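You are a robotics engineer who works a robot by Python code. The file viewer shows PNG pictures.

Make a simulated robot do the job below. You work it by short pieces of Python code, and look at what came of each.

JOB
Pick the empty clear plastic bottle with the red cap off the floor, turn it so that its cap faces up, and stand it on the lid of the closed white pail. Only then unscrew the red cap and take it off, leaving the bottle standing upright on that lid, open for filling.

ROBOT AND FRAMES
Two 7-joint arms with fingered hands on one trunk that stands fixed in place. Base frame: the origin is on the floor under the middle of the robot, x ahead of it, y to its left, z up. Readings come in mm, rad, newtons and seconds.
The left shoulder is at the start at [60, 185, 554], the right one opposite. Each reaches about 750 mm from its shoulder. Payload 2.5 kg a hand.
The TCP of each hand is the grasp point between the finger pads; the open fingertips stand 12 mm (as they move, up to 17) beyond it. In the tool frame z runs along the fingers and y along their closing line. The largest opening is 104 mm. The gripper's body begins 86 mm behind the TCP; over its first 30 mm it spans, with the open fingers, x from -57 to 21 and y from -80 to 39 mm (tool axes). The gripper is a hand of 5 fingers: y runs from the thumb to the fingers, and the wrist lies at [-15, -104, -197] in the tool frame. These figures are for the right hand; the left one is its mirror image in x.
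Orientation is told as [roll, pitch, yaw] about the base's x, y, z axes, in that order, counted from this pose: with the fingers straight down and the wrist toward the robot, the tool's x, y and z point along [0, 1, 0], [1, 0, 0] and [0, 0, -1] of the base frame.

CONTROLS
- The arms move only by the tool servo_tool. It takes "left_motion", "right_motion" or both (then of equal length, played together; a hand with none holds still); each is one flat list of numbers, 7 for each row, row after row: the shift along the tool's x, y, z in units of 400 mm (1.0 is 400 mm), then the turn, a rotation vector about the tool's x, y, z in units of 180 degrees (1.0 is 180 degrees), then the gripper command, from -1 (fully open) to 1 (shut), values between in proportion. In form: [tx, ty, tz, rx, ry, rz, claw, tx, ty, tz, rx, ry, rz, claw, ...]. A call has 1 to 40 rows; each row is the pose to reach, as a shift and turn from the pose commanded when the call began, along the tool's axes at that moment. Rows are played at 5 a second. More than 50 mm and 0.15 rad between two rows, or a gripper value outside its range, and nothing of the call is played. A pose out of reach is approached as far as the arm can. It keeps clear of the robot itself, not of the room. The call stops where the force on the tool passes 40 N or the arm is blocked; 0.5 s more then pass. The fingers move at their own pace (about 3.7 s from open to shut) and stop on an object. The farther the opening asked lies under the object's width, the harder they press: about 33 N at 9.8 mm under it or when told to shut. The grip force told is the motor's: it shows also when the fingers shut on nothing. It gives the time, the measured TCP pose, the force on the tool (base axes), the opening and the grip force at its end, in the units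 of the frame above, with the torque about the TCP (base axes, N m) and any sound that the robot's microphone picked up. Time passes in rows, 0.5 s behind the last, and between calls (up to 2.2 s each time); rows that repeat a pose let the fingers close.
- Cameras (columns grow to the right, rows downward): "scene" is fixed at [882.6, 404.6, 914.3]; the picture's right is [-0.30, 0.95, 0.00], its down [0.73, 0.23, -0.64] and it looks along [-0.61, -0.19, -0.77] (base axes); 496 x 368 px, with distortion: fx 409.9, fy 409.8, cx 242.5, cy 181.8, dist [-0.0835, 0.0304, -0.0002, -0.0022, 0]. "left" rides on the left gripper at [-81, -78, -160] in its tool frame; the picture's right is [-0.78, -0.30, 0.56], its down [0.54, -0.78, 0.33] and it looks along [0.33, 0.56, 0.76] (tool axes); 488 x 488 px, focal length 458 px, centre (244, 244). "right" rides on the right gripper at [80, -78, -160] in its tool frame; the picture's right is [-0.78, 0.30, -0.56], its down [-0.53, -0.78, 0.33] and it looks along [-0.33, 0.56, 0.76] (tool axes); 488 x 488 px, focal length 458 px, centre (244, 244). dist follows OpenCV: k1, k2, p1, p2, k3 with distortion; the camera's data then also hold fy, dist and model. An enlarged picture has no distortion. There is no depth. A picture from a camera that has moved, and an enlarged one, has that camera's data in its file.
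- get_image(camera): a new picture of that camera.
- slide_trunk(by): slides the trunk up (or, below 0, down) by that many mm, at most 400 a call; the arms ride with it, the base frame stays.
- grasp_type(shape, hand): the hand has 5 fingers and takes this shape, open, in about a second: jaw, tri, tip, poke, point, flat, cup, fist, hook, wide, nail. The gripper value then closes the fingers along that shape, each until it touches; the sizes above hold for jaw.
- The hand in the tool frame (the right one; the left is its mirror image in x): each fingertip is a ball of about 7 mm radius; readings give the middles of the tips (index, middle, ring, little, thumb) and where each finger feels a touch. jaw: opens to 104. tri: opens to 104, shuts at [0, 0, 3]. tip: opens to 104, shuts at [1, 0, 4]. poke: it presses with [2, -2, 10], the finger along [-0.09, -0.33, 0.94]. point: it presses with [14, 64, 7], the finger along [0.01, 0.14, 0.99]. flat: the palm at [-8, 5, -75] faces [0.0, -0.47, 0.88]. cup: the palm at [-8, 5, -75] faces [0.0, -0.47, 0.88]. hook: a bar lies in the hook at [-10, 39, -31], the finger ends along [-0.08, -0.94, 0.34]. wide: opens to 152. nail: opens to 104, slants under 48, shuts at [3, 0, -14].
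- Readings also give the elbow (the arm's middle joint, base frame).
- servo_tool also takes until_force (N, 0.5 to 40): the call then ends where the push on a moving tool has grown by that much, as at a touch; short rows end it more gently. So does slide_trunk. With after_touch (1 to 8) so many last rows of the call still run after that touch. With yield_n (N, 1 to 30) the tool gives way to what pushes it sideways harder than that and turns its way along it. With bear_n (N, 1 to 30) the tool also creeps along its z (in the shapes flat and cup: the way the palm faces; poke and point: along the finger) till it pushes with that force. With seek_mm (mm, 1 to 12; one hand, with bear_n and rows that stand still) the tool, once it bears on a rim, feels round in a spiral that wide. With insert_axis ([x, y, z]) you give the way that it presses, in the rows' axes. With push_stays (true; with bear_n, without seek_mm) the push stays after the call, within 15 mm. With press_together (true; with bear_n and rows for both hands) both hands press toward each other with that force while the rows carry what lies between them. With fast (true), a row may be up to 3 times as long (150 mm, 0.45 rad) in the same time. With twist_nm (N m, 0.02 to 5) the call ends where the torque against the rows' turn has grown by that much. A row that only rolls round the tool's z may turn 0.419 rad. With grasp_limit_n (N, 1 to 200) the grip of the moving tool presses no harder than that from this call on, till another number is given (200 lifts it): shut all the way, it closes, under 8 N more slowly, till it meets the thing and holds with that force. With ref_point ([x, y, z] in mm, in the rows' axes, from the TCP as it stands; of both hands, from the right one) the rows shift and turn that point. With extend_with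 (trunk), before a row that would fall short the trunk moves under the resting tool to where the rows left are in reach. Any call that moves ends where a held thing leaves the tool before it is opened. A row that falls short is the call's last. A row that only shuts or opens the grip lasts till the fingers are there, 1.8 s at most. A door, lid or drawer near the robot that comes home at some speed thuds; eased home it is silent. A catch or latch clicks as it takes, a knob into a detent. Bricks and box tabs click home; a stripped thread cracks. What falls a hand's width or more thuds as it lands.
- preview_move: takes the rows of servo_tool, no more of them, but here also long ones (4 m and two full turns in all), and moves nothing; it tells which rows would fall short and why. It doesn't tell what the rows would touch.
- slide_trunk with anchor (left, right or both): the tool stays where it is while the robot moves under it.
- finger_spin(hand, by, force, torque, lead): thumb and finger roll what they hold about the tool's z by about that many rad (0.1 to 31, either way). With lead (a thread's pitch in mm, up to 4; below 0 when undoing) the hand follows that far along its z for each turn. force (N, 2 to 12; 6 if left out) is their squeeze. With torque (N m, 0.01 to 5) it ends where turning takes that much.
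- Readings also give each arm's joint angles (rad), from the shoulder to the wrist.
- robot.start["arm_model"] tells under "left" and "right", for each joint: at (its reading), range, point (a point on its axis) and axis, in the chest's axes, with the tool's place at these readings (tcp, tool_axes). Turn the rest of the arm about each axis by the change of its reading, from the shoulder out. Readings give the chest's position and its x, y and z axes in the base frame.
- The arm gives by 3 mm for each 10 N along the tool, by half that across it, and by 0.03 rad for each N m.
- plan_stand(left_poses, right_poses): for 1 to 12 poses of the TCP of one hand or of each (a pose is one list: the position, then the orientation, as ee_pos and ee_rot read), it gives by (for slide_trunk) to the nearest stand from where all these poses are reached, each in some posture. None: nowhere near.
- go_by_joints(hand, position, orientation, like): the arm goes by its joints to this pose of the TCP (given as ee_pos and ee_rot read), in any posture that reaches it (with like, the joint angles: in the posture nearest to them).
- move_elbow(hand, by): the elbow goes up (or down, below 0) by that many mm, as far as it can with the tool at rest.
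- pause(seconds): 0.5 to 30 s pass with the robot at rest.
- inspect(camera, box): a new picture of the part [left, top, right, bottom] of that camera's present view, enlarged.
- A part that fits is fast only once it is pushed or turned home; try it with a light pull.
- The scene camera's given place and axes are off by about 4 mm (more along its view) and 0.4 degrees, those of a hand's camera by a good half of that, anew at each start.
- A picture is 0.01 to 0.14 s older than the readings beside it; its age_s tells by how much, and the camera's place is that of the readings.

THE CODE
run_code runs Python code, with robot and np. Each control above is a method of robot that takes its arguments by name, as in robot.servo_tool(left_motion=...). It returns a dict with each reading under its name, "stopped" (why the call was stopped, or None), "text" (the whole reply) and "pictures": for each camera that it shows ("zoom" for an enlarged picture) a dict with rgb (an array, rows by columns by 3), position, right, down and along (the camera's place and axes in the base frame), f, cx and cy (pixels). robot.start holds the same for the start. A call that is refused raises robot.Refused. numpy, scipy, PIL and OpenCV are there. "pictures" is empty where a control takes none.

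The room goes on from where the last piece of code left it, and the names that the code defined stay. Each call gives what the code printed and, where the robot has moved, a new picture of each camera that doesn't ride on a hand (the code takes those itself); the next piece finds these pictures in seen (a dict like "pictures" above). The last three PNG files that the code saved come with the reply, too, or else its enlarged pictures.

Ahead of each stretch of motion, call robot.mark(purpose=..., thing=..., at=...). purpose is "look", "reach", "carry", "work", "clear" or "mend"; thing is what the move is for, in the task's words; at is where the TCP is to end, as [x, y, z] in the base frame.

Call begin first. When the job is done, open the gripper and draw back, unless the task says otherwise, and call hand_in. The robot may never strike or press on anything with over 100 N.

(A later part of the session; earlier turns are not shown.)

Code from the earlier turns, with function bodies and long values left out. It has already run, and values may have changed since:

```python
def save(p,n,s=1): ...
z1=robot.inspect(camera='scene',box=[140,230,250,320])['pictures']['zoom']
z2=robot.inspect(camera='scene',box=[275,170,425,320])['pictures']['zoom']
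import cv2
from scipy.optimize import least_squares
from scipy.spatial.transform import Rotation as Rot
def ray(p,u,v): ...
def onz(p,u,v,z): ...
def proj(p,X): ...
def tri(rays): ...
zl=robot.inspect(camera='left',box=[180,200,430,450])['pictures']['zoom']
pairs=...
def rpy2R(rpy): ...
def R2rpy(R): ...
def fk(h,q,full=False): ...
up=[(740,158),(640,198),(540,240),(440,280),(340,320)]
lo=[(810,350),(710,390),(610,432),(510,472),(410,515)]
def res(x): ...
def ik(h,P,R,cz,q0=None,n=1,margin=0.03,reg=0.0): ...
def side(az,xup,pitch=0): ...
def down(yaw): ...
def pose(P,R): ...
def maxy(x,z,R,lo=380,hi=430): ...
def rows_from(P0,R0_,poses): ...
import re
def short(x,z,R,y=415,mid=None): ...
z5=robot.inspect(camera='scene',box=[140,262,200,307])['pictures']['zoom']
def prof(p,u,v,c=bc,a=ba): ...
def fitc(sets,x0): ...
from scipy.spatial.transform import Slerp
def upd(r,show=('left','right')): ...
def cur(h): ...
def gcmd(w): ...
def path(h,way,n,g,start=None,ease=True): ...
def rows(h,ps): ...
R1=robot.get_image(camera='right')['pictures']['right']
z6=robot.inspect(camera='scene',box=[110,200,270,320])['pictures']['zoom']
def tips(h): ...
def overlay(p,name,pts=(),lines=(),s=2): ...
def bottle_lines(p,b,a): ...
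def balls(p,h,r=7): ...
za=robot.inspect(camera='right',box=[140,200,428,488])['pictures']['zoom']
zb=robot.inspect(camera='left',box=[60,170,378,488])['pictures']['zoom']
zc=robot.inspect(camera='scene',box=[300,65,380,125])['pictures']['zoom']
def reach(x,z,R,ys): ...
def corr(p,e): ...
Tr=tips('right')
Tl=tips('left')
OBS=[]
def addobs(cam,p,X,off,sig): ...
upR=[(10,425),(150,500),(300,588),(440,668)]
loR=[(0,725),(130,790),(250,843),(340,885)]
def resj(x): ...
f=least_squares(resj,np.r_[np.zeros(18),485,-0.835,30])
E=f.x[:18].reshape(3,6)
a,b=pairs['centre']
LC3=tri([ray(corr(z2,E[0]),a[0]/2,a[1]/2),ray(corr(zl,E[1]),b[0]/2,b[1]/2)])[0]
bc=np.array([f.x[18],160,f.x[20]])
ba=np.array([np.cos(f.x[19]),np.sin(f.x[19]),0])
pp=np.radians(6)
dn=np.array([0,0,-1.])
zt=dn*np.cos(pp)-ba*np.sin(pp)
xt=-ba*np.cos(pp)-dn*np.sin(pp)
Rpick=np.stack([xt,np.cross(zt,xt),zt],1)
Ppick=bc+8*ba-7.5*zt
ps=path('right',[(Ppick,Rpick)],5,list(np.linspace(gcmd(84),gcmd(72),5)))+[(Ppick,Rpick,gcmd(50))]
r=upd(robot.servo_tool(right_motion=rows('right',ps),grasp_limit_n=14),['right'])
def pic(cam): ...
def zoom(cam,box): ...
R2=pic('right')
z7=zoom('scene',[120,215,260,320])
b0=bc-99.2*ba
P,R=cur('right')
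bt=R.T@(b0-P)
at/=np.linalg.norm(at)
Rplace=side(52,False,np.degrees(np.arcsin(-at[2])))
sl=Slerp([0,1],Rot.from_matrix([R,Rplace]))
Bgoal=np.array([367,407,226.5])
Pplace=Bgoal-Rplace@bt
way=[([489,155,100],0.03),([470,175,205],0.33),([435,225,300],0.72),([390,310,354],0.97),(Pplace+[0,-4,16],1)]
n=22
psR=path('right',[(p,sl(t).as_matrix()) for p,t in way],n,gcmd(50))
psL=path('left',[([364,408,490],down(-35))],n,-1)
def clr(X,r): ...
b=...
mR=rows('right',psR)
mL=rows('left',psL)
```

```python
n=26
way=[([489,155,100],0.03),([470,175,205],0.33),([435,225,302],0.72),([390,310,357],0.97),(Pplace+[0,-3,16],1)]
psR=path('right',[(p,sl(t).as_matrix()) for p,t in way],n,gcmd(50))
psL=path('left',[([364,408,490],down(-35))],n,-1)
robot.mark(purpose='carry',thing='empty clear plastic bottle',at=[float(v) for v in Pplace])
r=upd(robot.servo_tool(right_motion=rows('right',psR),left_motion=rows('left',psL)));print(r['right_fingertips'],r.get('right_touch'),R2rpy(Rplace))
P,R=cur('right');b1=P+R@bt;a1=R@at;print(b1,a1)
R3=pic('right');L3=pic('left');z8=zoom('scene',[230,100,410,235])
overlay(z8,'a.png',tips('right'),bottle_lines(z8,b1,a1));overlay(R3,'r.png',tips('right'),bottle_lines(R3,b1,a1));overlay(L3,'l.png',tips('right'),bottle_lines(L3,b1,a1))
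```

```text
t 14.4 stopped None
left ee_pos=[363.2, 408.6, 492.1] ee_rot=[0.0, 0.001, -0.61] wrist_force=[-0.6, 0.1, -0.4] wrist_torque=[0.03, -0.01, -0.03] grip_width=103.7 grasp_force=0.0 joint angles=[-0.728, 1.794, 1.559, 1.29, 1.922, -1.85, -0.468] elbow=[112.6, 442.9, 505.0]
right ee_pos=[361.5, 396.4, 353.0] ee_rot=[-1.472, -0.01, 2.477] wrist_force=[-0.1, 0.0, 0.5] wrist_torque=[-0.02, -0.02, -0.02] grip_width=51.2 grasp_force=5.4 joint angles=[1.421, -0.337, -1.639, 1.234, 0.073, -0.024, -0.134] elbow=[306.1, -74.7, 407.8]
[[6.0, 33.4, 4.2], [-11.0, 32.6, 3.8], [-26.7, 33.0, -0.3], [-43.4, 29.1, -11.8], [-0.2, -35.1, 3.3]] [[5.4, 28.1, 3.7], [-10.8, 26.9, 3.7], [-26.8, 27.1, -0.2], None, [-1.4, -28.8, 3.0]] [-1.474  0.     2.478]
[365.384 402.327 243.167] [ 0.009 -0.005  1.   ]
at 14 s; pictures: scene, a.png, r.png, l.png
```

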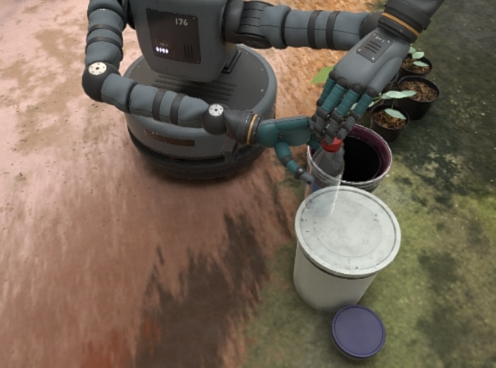

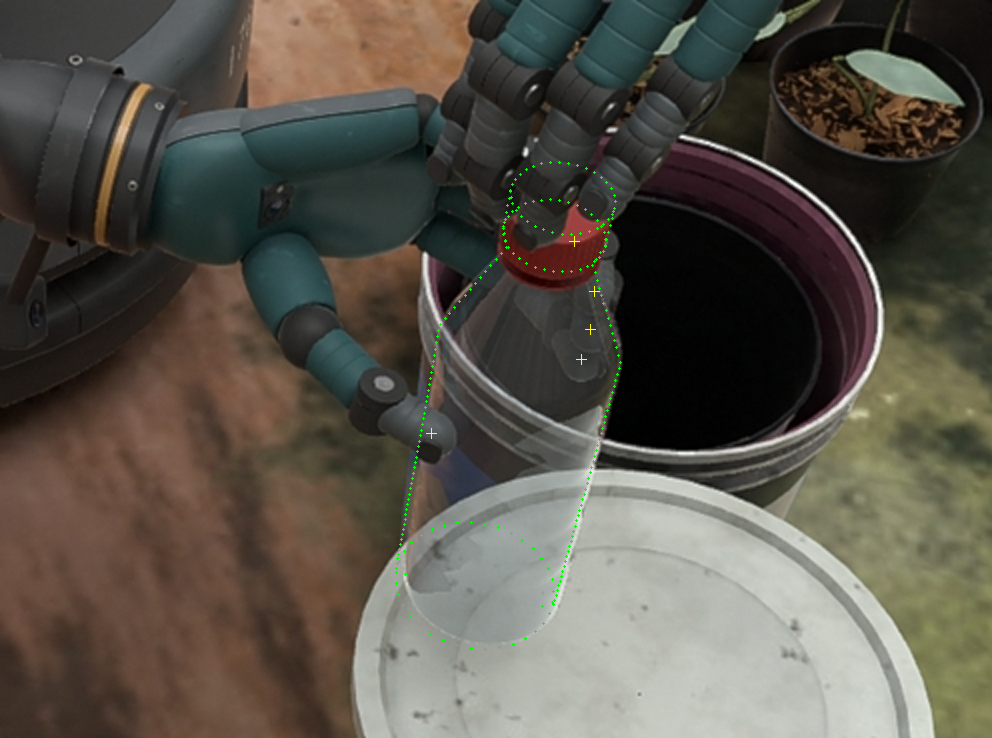

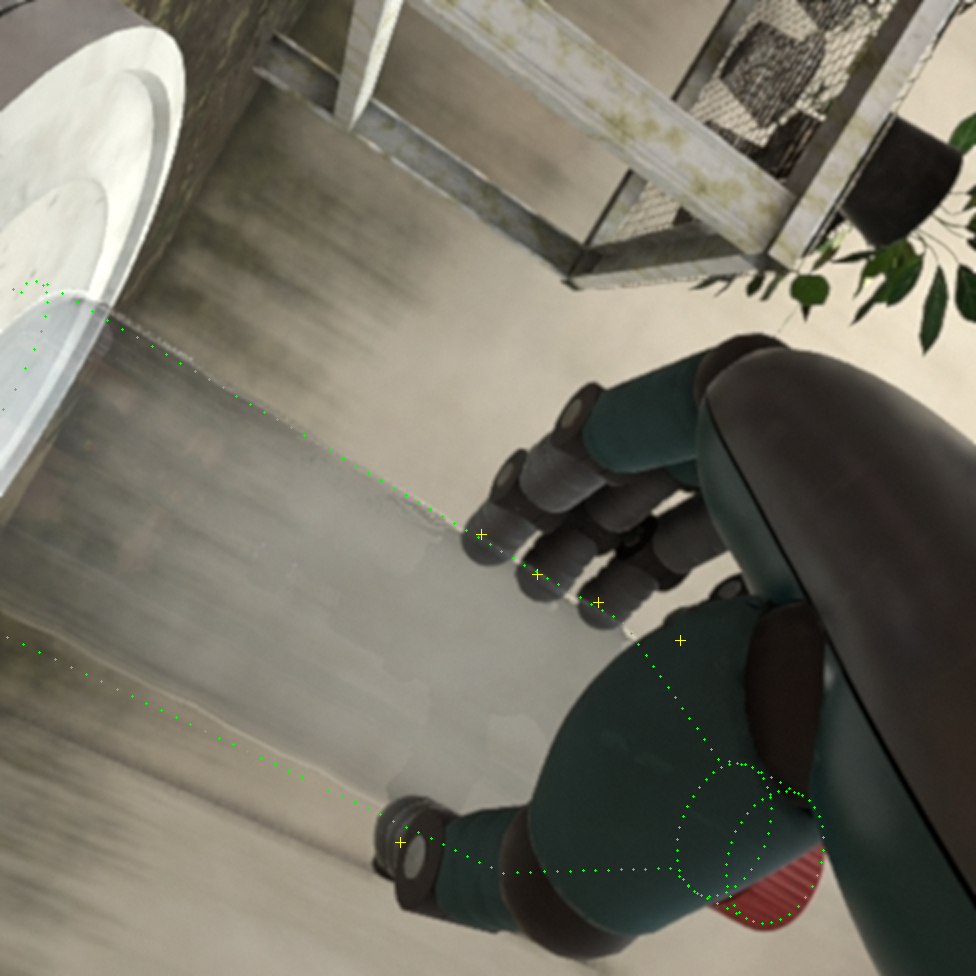

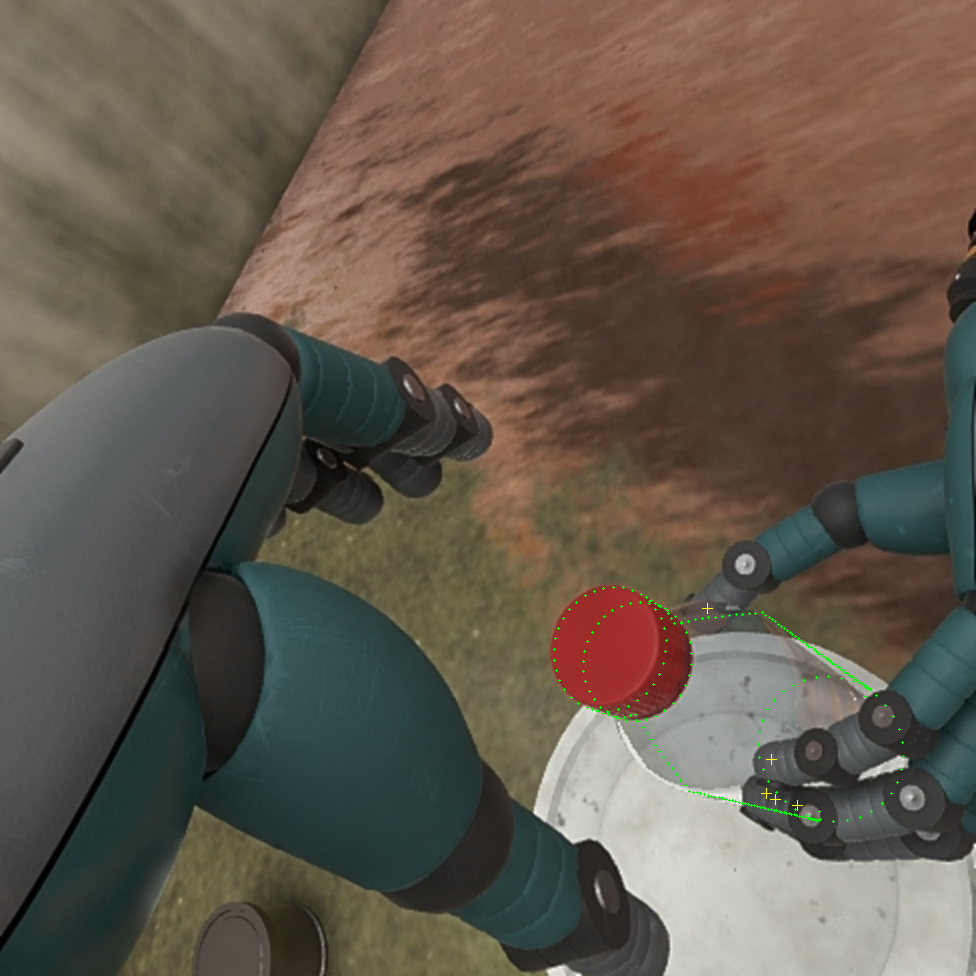

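```python
g=gcmd(50)
ps=[([362.3,399.5,349],Rplace,g),([363,401.5,345],Rplace,g)]+[([363,402,z],Rplace,g) for z in (341,338,336,334,332,330,328)]
m=rows('right',ps);print(robot.preview_move(right_motion=m)['text'])
r=upd(robot.servo_tool(right_motion=m,until_force=2.0),['right']);print(r['right_fingertips'],r.get('right_touch'),r['text'][:300])
P,R=cur('right');b1=P+R@bt;a1=R@at;print(b1,a1)
R3=pic('right');L3=zoom('left',[250,260,478,488]);z8=zoom('scene',[265,130,385,230])
overlay(z8,'a.png');overlay(R3,'r.png',tips('right'),bottle_lines(R3,b1,a1));overlay(L3,'l.png',tips('right'),bottle_lines(L3,b1,a1))
```

```text
right hand would fall short: row 6, 7, 8, 9 (row 6: the arm would meet the robot's body; short by 4.0 mm and 0.0 rad; no clear posture reaches the last pose from here; with extend_with the robot looks for a place from which the rows are in reach)
right fingertips at the last pose, as now bent (base frame): [[340.0, 427.0, 323.0], [341.0, 428.0, 339.0], [339.0, 426.0, 355.0], [336.0, 416.0, 373.0], [393.0, 385.0, 329.0]]
t 15.6 stopped None
right ee_pos=[364.7, 404.4, 341.0] ee_rot=[-1.474, 0.002, 2.478] wrist_force=[0.5, 0.2, -0.3] wrist_torque=[-0.01, -0.02, -0.03] grip_width=51.4 grasp_force=5.5 joint angles=[1.386, -0.372, -1.648, 1.164, 0.054, 0.007, -0.154] elbow=[303.6, -67.4, 399.5]
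[[6.0, 33.4, 4.2], [-10.0, 33.1, 4.4], [-26.7, 33.0, -0.3], [-43.4, 29.1, -11.8], [-0.2, -35.1, 3.3]] [[5.6, 28.2, 4.0], [-10.1, 26.9, 4.0], [-27.5, 27.6, 0.5], None, [-1.3, -28.4, 3.6]] t: 15.6
left_ee_pos: [363.2, 408.5, 491.8]
left_ee_rot: [-0.002, 0.001, -0.61]
left_wrist_force: [-0.2, 1.0, -0.5]
left_wrist_torque: [-0.01, 0.01, -0.01]
left_grip_width: 103.7
left_grasp_force: 0.1
left_shape: jaw
left_fingertips: [[-5.3, 57.9, 3.4], [11.9, 59.2, 4.4], [27.7, 59.3, 0.0], [42.7, 57
[369.751 409.692 231.182] [-0.002  0.001  1.   ]
at 16 s; pictures: scene, a.png, r.png, l.png
```

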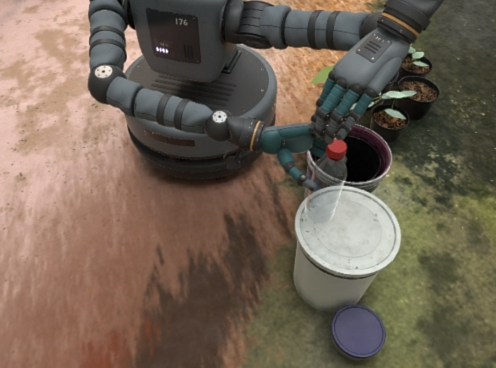

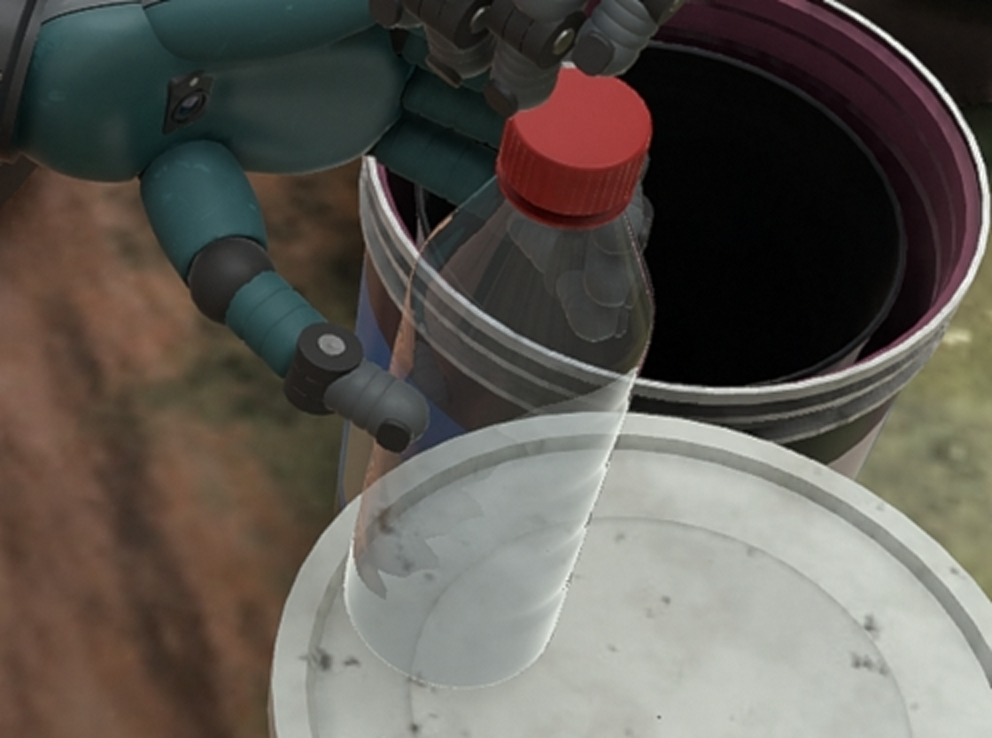

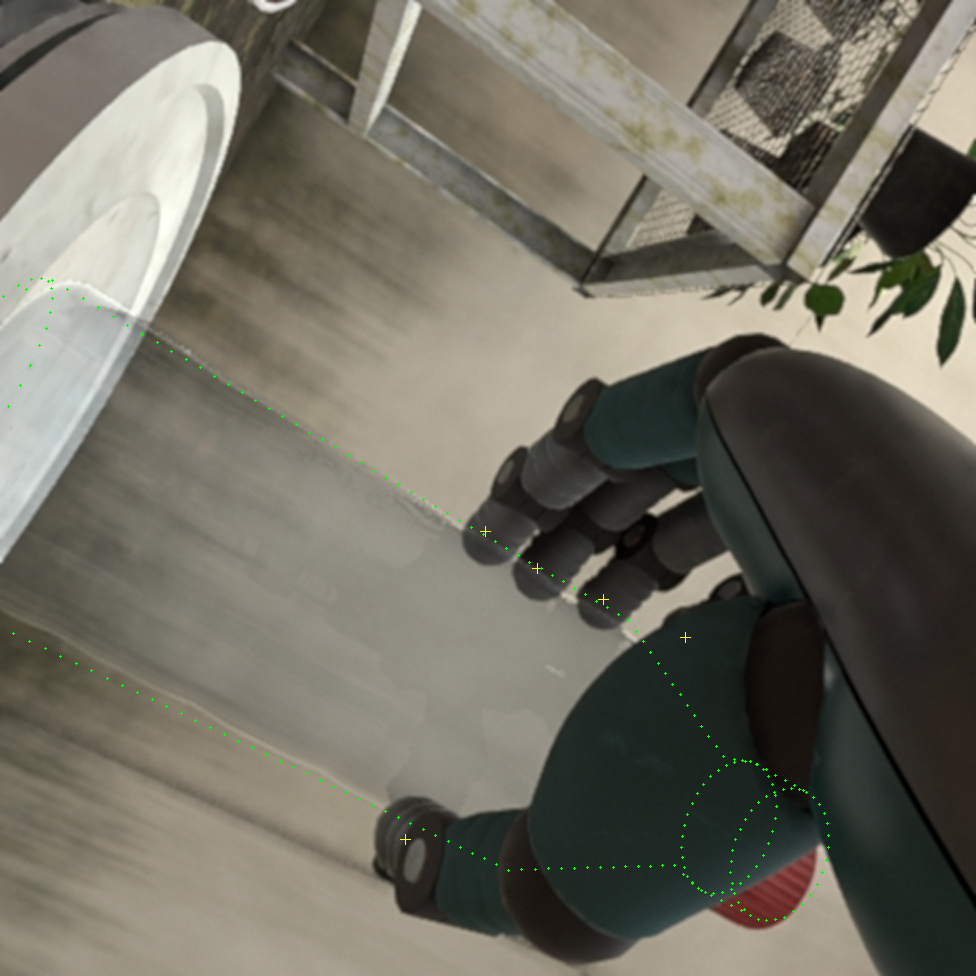

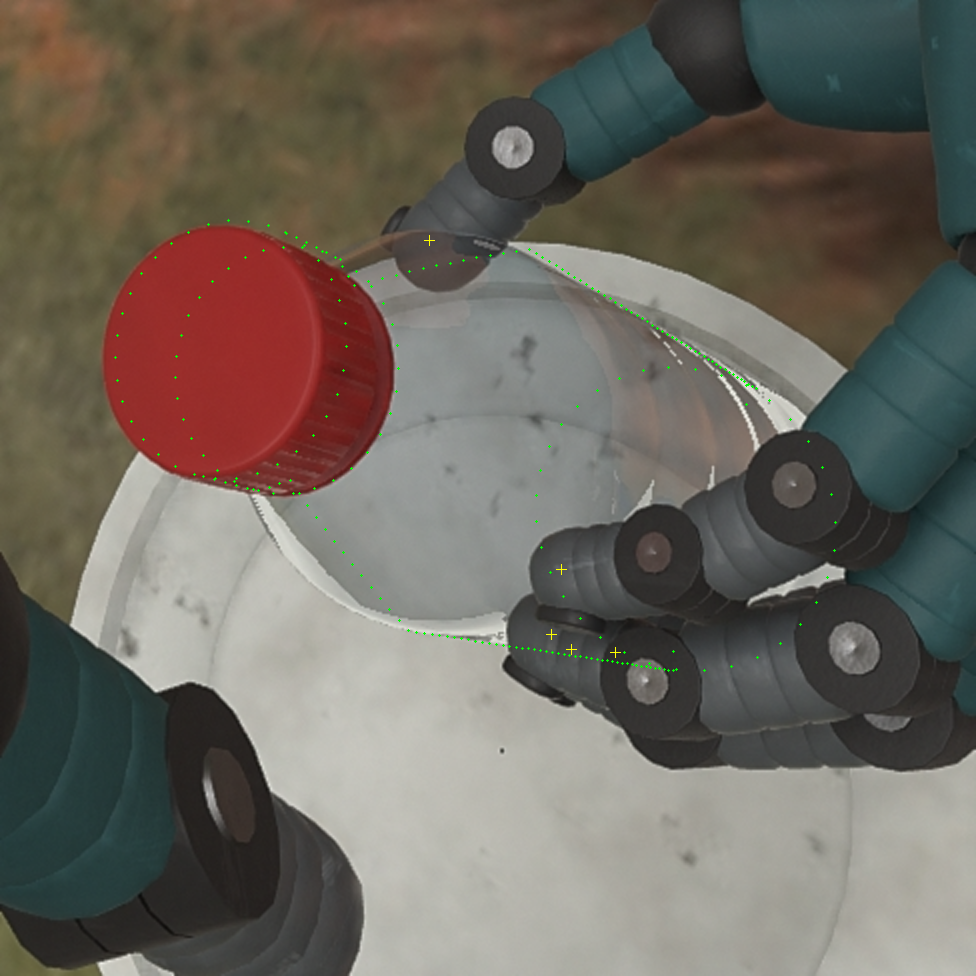

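```python
print(r['text'])
def circ(c,r_,n=90):
    th=np.linspace(0,2*np.pi,n);return np.array(c)+r_*np.stack([np.cos(th),np.sin(th),0*th],1)
overlay(R3,'r.png',[],[circ(LC3+[0,0,1],68.4),circ(LC3+[0,0,3.5],105.5,200),circ(LC3,94.3)])
for dx,dy in((0,0),(0,-1),(0,-2),(0,-3),(-2,-2),(-2,-3)):
    P,R=cur('right');ps=[(P+[dx,dy,-d],R,g) for d in (2,4,6,8,10,12)]
    print(dx,dy,robot.preview_move(right_motion=rows('right',ps))['text'][:130])
```

```text
t: 15.6
left_ee_pos: [363.2, 408.5, 491.8]
left_ee_rot: [-0.002, 0.001, -0.61]
left_wrist_force: [-0.2, 1.0, -0.5]
left_wrist_torque: [-0.01, 0.01, -0.01]
left_grip_width: 103.7
left_grasp_force: 0.1
left_shape: jaw
left_fingertips: [[-5.3, 57.9, 3.4], [11.9, 59.2, 4.4], [27.7, 59.3, 0.0], [42.7, 57.0, -19.3], [0.2, -58.8, 1.9]]
left_joint angles: [-0.73, 1.794, 1.559, 1.292, 1.922, -1.85, -0.466]
left_elbow: [112.6, 442.9, 505.0]
right_ee_pos: [364.7, 404.4, 341.0]
right_ee_rot: [-1.474, 0.002, 2.478]
right_wrist_force: [0.5, 0.2, -0.3]
right_wrist_torque: [-0.01, -0.02, -0.03]
right_grip_width: 51.4
right_grasp_force: 5.5
right_shape: jaw
right_fingertips: [[6.0, 33.4, 4.2], [-10.0, 33.1, 4.4], [-26.7, 33.0, -0.3], [-43.4, 29.1, -11.8], [-0.2, -35.1, 3.3]]
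right_touch: [[5.6, 28.2, 4.0], [-10.1, 26.9, 4.0], [-27.5, 27.6, 0.5], -, [-1.3, -28.4, 3.6]]
right_joint angles: [1.386, -0.372, -1.648, 1.164, 0.054, 0.007, -0.154]
right_elbow: [303.6, -67.4, 399.5]
right hand out of reach, approached as far as the arm can: row 5 (row 5: the arm would meet the robot's body; short by 3.0 mm and 0.0 rad)
right joints allow a turn about the tool's z of: [0.0, 0.0]
trunk travel left (down, up): [0.0, 850.0]
chest position: [-0.3, 1.8, 444.8]
chest axes: [[1.0, 0.0, -0.003], [0.0, 1.0, -0.0034], [0.003, 0.0034, 1.0]]
0 0 right hand would fall short: row 2, 3, 4, 5, 6 (row 2: the arm would meet the robot's body; short by 4.0 mm and 0.0 rad; no clear 
0 -1 every row is in reach
right fingertips at the last pose, as now bent (base frame): [[340.0, 426.0, 323.0], [341.0, 427.0, 338.0], 
0 -2 every row is in reach
right fingertips at the last pose, as now bent (base frame): [[340.0, 425.0, 323.0], [341.0, 426.0, 338.0], 
0 -3 every row is in reach
right fingertips at the last pose, as now bent (base frame): [[340.0, 424.0, 323.0], [341.0, 425.0, 338.0], 
-2 -2 every row is in reach
right fingertips at the last pose, as now bent (base frame): [[338.0, 425.0, 323.0], [339.0, 426.0, 338.0], 
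-2 -3 every row is in reach
right fingertips at the last pose, as now bent (base frame): [[338.0, 424.0, 323.0], [339.0, 425.0, 338.0],
at 16 s; pictures: scene, r.png
```

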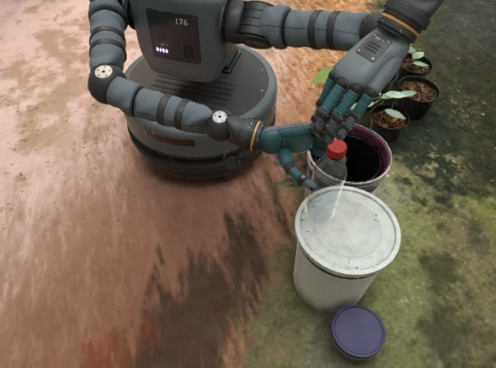

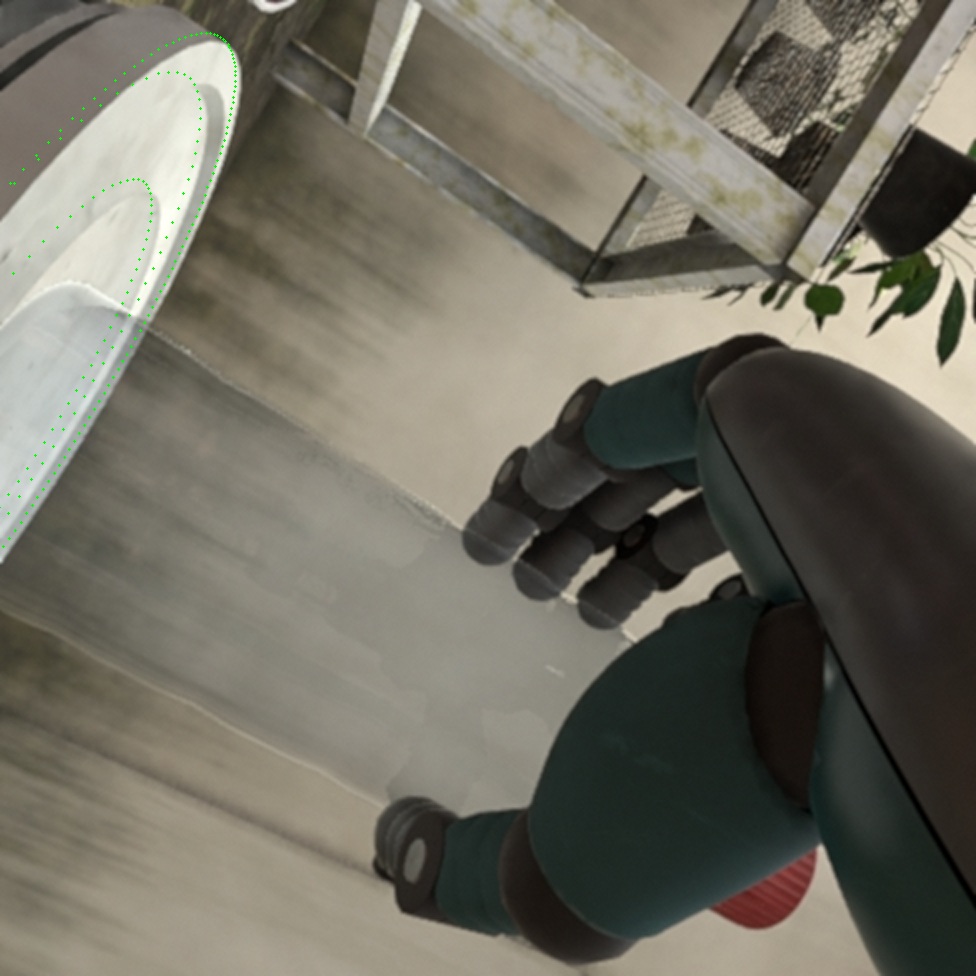

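```python
P,R=cur('right');ps=[(P+[-1,dy,-d],R,g) for d,dy in ((1.5,-1.5),(3,-2.5),(4.5,-2.5),(6,-2.5),(7.5,-2.5),(9,-2.5),(10.5,-2.5),(12,-2.5))]
r=upd(robot.servo_tool(right_motion=rows('right',ps),until_force=2.0),['right'])
def extra(r): print('\n'.join(l for l in r['text'].split('\n') if not re.match(r'(left|right)_(ee|wrist|grip|grasp|joint|elbow|shape)|t:|chest|trunk',l)))
extra(r)
P,R=cur('right');b1=P+R@bt;a1=R@at;print(b1,a1)
R3=pic('right');L3=zoom('left',[250,260,478,488]);z8=zoom('scene',[265,130,385,230])
overlay(z8,'a.png');overlay(R3,'r.png',tips('right'),bottle_lines(R3,b1,a1));overlay(L3,'l.png',tips('right'),bottle_lines(L3,b1,a1))
```

```text
t 17.1 stopped stopped in row 5 (right hand): the force on the tool changed by as much as was asked; the commanded pose now lies on the row's line, as far along as the tool got
right ee_pos=[361.9, 400.8, 337.1] ee_rot=[-1.474, 0.002, 2.476] wrist_force=[-1.1, -0.4, 0.0] wrist_torque=[-0.01, -0.03, 0.01] grip_width=52.0 grasp_force=5.3 joint angles=[1.374, -0.36, -1.648, 1.185, 0.047, -0.003, -0.161] elbow=[300.2, -69.4, 394.7]
left_fingertips: [[-5.3, 57.9, 3.4], [11.9, 59.2, 4.4], [27.7, 59.3, 0.0], [42.7, 57.0, -19.3], [0.2, -58.8, 1.9]]
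right_fingertips: [[6.0, 33.4, 4.2], [-10.0, 33.1, 4.4], [-26.7, 33.0, -0.3], [-43.4, 29.1, -11.8], [-1.0, -35.3, 2.7]]
right_touch: [[4.9, 28.0, 3.8], [-9.4, 27.5, 4.7], [-26.6, 27.6, 0.7], -, [-0.9, -30.4, 2.8]]
right joints allow a turn about the tool's z of: [0.0, 0.0]
stopped in row 5 (right hand): the force on the tool changed by as much as was asked; the commanded pose now lies on the row's line, as far along as the tool got
[366.962 406.082 227.282] [-0.002  0.001  1.   ]
at 17 s; pictures: scene, a.png, r.png, l.png
```

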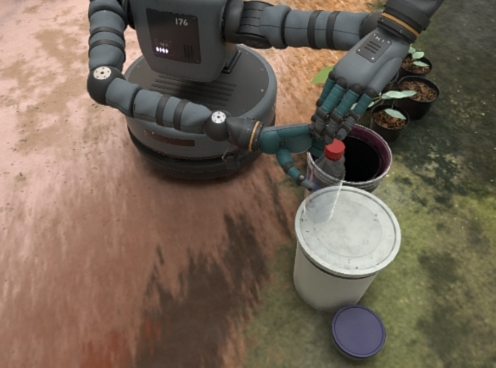

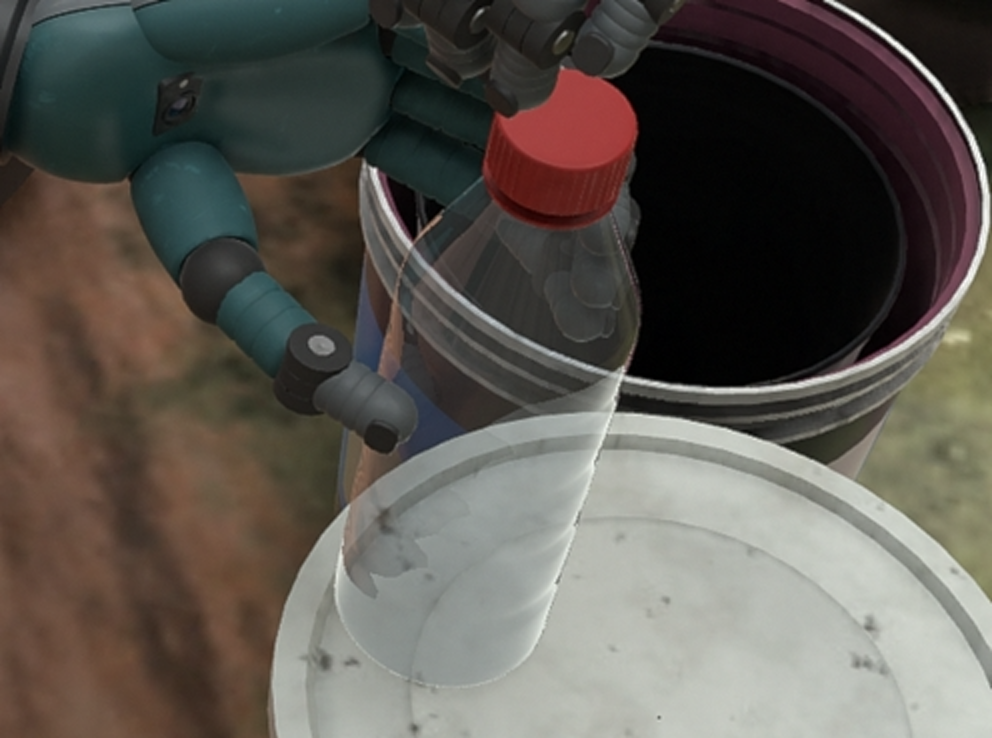

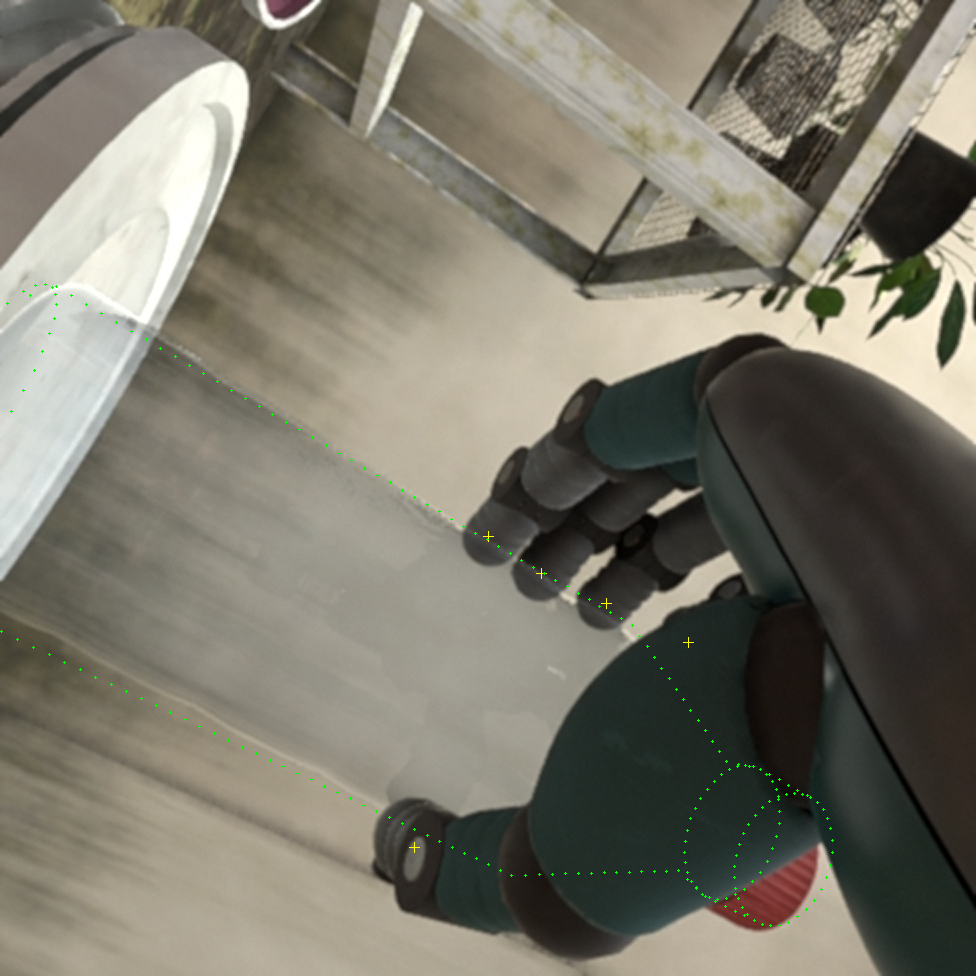

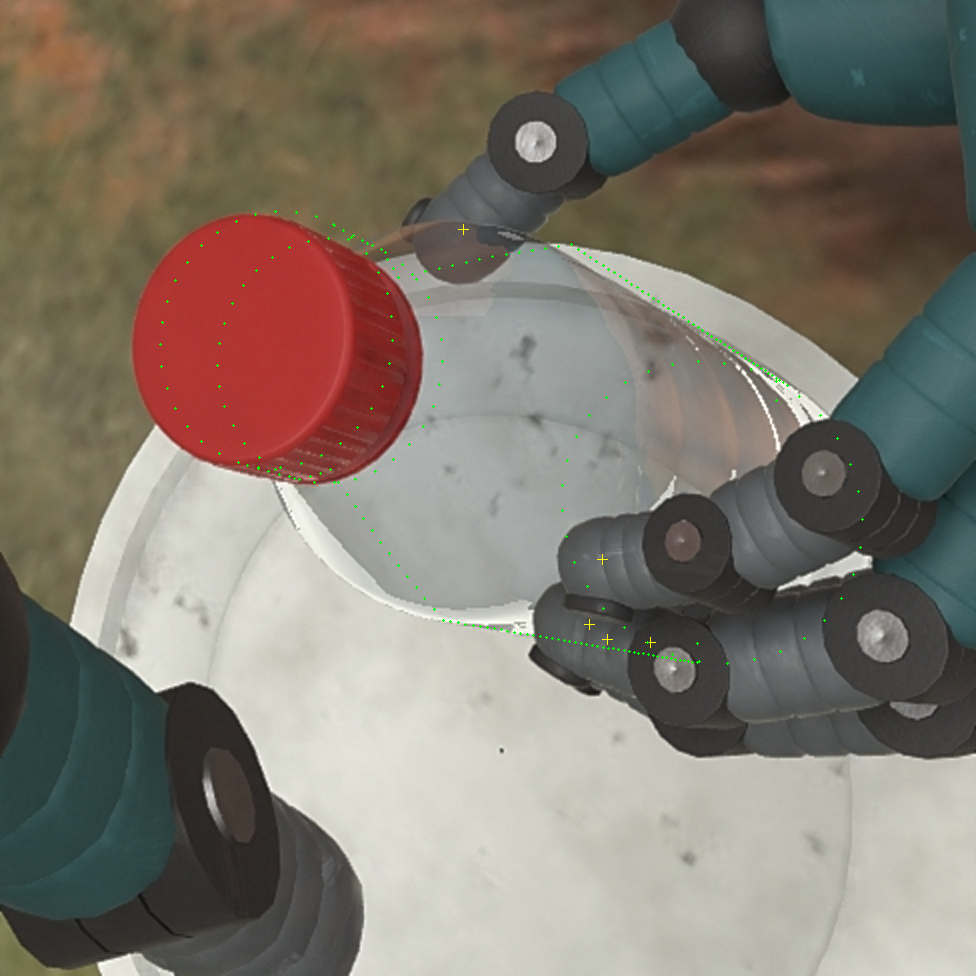

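```python
robot.mark(purpose='reach',thing='red cap',at=[367,409,425])
r=upd(robot.grasp_type(shape='tip',hand='left'),['left']);extra(r)
P,R=cur('right');n=6
psL=path('left',[([367,409,462],down(-35))],n,list(np.linspace(gcmd(94),gcmd(62),n)))
r=upd(robot.servo_tool(left_motion=rows('left',psL),right_motion=rows('right',[(P,R,gcmd(65))]*n)));extra(r)
R3=pic('right');L3=pic('left');z8=zoom('scene',[255,100,415,230])
overlay(z8,'a.png');overlay(R3,'r.png',tips('right'),bottle_lines(R3,b1,a1));overlay(L3,'l.png',tips('left'),bottle_lines(L3,b1,a1))
```

```text
t 18.0 stopped None
left ee_pos=[363.2, 408.5, 491.9] ee_rot=[-0.002, 0.001, -0.61] wrist_force=[-1.1, 0.6, 0.6] wrist_torque=[-0.03, 0.0, -0.02] grip_width=97.8 grasp_force=0.2 joint angles=[-0.73, 1.794, 1.559, 1.292, 1.922, -1.85, -0.466] elbow=[112.6, 442.9, 505.0]
left_fingertips: [[0.1, 58.3, 1.9], [9.1, -3.1, -42.3], [24.8, -7.6, -52.0], [36.2, -9.2, -56.7], [0.2, -58.8, 1.9]]
right_fingertips: [[6.2, 33.2, 3.4], [-11.4, 33.3, 4.2], [-26.7, 33.0, -0.3], [-43.4, 29.1, -11.8], [-0.4, -35.0, 3.2]]
right_touch: [[6.1, 28.5, 4.6], [-11.6, 27.2, 4.4], [-27.1, 27.2, -0.3], -, [-0.4, -28.6, 3.6]]
t 19.9 stopped None
left ee_pos=[366.8, 408.5, 461.3] ee_rot=[-0.002, 0.001, -0.61] wrist_force=[0.3, 0.3, -0.7] wrist_torque=[0.0, -0.02, -0.02] grip_width=56.9 grasp_force=0.1 joint angles=[-0.766, 1.723, 1.518, 1.382, 1.929, -1.772, -0.475] elbow=[103.0, 448.8, 487.1]
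right ee_pos=[361.8, 400.9, 337.1] ee_rot=[-1.474, 0.002, 2.478] wrist_force=[-0.7, 0.2, -0.3] wrist_torque=[-0.01, 0.0, 0.0] grip_width=65.5 grasp_force=0.1 joint angles=[1.372, -0.36, -1.648, 1.185, 0.045, -0.003, -0.161] elbow=[300.3, -67.0, 393.3]
left_fingertips: [[0.4, 33.2, 4.0], [8.6, -4.0, -48.1], [25.6, -6.8, -55.5], [37.3, -8.1, -62.2], [0.1, -37.8, 3.2]]
right_fingertips: [[6.1, 38.8, 3.6], [-11.0, 40.2, 4.1], [-27.2, 40.5, 0.7], [-42.9, 42.4, -12.7], [0.4, -40.9, 2.3]]
left joints allow a turn about the tool's z of: [0.698, -2.793]
right joints allow a turn about the tool's z of: [0.0, 0.0]
at 20 s; pictures: scene, a.png, r.png, l.png
```

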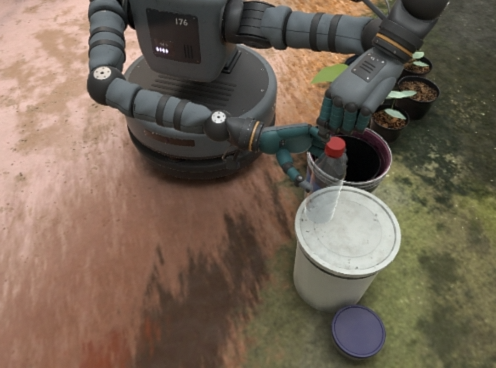

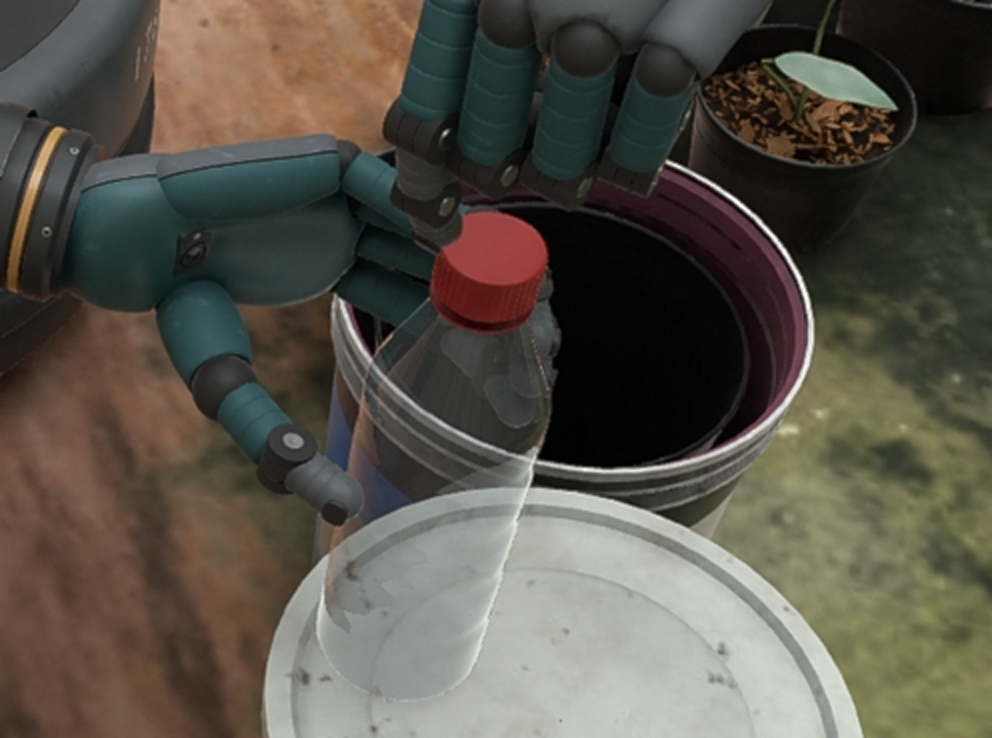

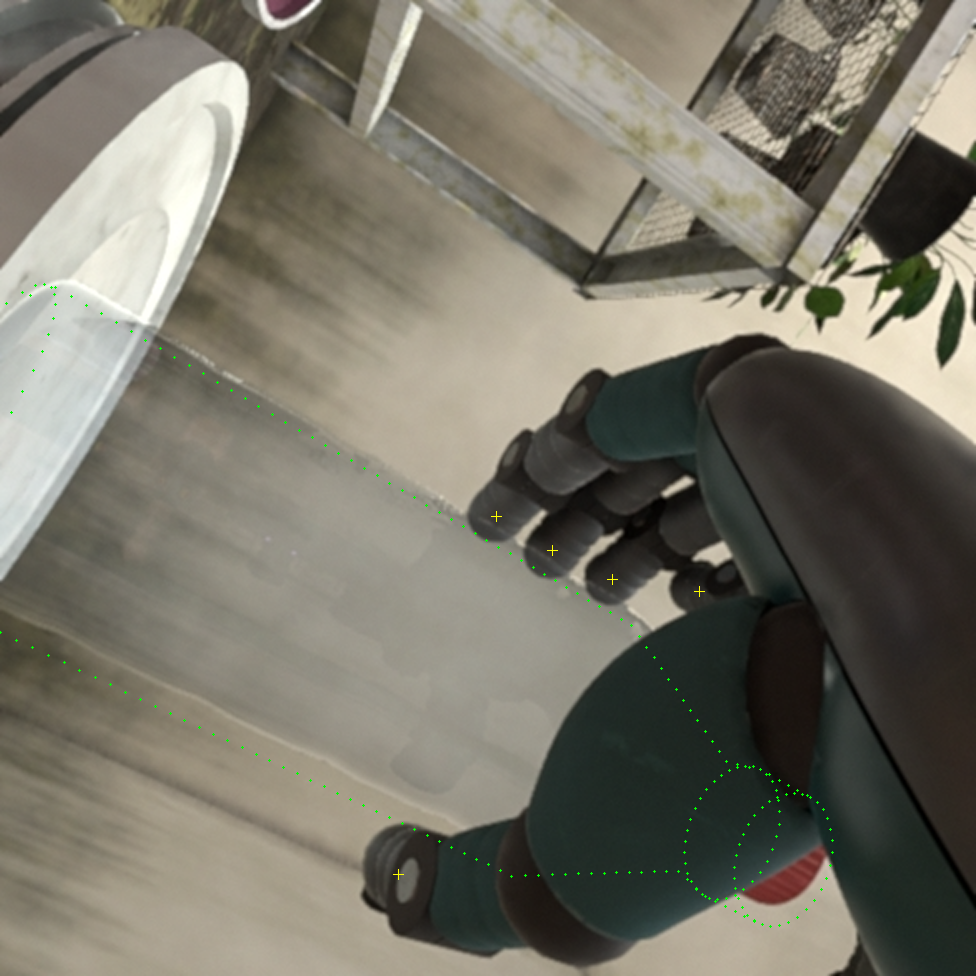

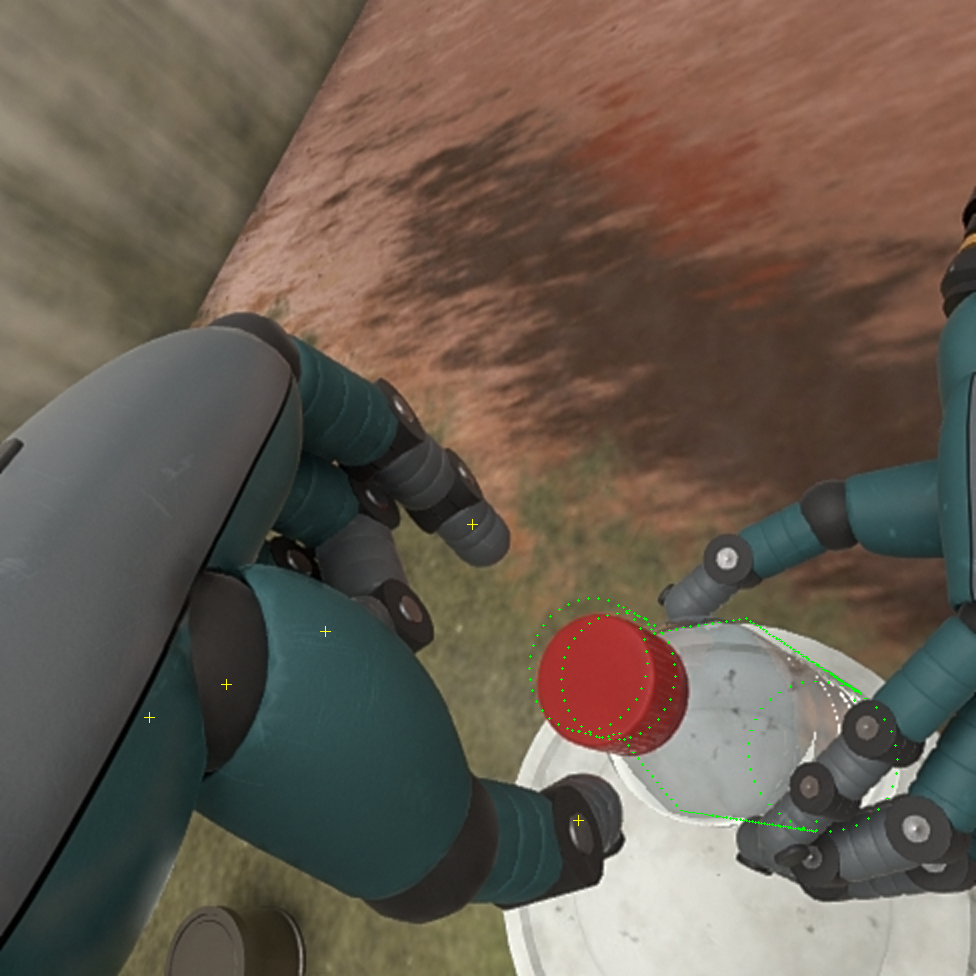

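```python
def redmask(p,near):
    im=np.asarray(p['rgb']).astype(float);m=((im[...,0]>1.9*im[...,1])&(im[...,0]>1.8*im[...,2])&(im[...,0]>50)).astype('uint8')
    m=cv2.morphologyEx(m,cv2.MORPH_OPEN,np.ones((3,3),'uint8'))
    n,lab,st,cen=cv2.connectedComponentsWithStats(m);uv=proj(p,near)[0]
    k=1+np.argmax(st[1:,4]/(50+np.linalg.norm(cen[1:]-uv,axis=1)));return lab==k
def capmodel(c): return np.vstack([circ(c+[0,0,0],14.8,60),circ(c+[0,0,-1],15.7,60),circ(c+[0,0,-16],15.7,60),circ(c+[0,0,-21],16,60)])
dirs=np.stack([np.cos(np.arange(24)*np.pi/12),np.sin(np.arange(24)*np.pi/12)],0)
def box_about(cam,X,w):
    p=pic(cam);u,v=proj(p,X)[0];H,W=p['rgb'].shape[:2];h=w*H/W
    u=np.clip(u,w/2,W-w/2);v=np.clip(v,h/2,H-h/2);return [u-w/2,v-h/2,u+w/2,v+h/2]
c0=b1+202*a1
zL=zoom('left',box_about('left',c0-[0,0,8],130));zS=zoom('scene',box_about('scene',c0-[0,0,8],84))
def sup(p,c):
    ys,xs=np.nonzero(redmask(p,c));return ((np.stack([xs,ys],1)+0.5)@dirs).max(0)+0.4
sL,sS=sup(zL,c0),sup(zS,c0)
fL=least_squares(lambda c:(proj(zL,capmodel(c))@dirs).max(0)-sL,c0);print('left only',fL.x,np.abs(fL.fun).max())
fB=least_squares(lambda c:np.r_[(proj(zL,capmodel(c))@dirs).max(0)-sL,(proj(zS,capmodel(c))@dirs).max(0)-sS],c0,loss='soft_l1');print('both',fB.x,np.abs(fB.fun).max())
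overlay(zL,'l.png',[],[capmodel(fB.x)]);overlay(zS,'a.png',[],[capmodel(fB.x)])
bb=fB.x-[0,0,201.5];overlay(R3,'r.png',tips('right'),bottle_lines(R3,bb,np.array([0,0,1.])));overlay(z8,'b.png',tips('right'),bottle_lines(z8,bb,np.array([0,0,1.])))
P,R=cur('right');print('in right tool',R.T@(np.r_[bb[:2],P[2]]-P))
```

```text
left only [364.809 408.817 426.765] 1.3199510842324145
both [364.42  408.698 427.507] 3.568065537964685
in right tool [-0.755  2.739  7.72 ]
at 20 s; pictures: a.png, r.png, b.png
```

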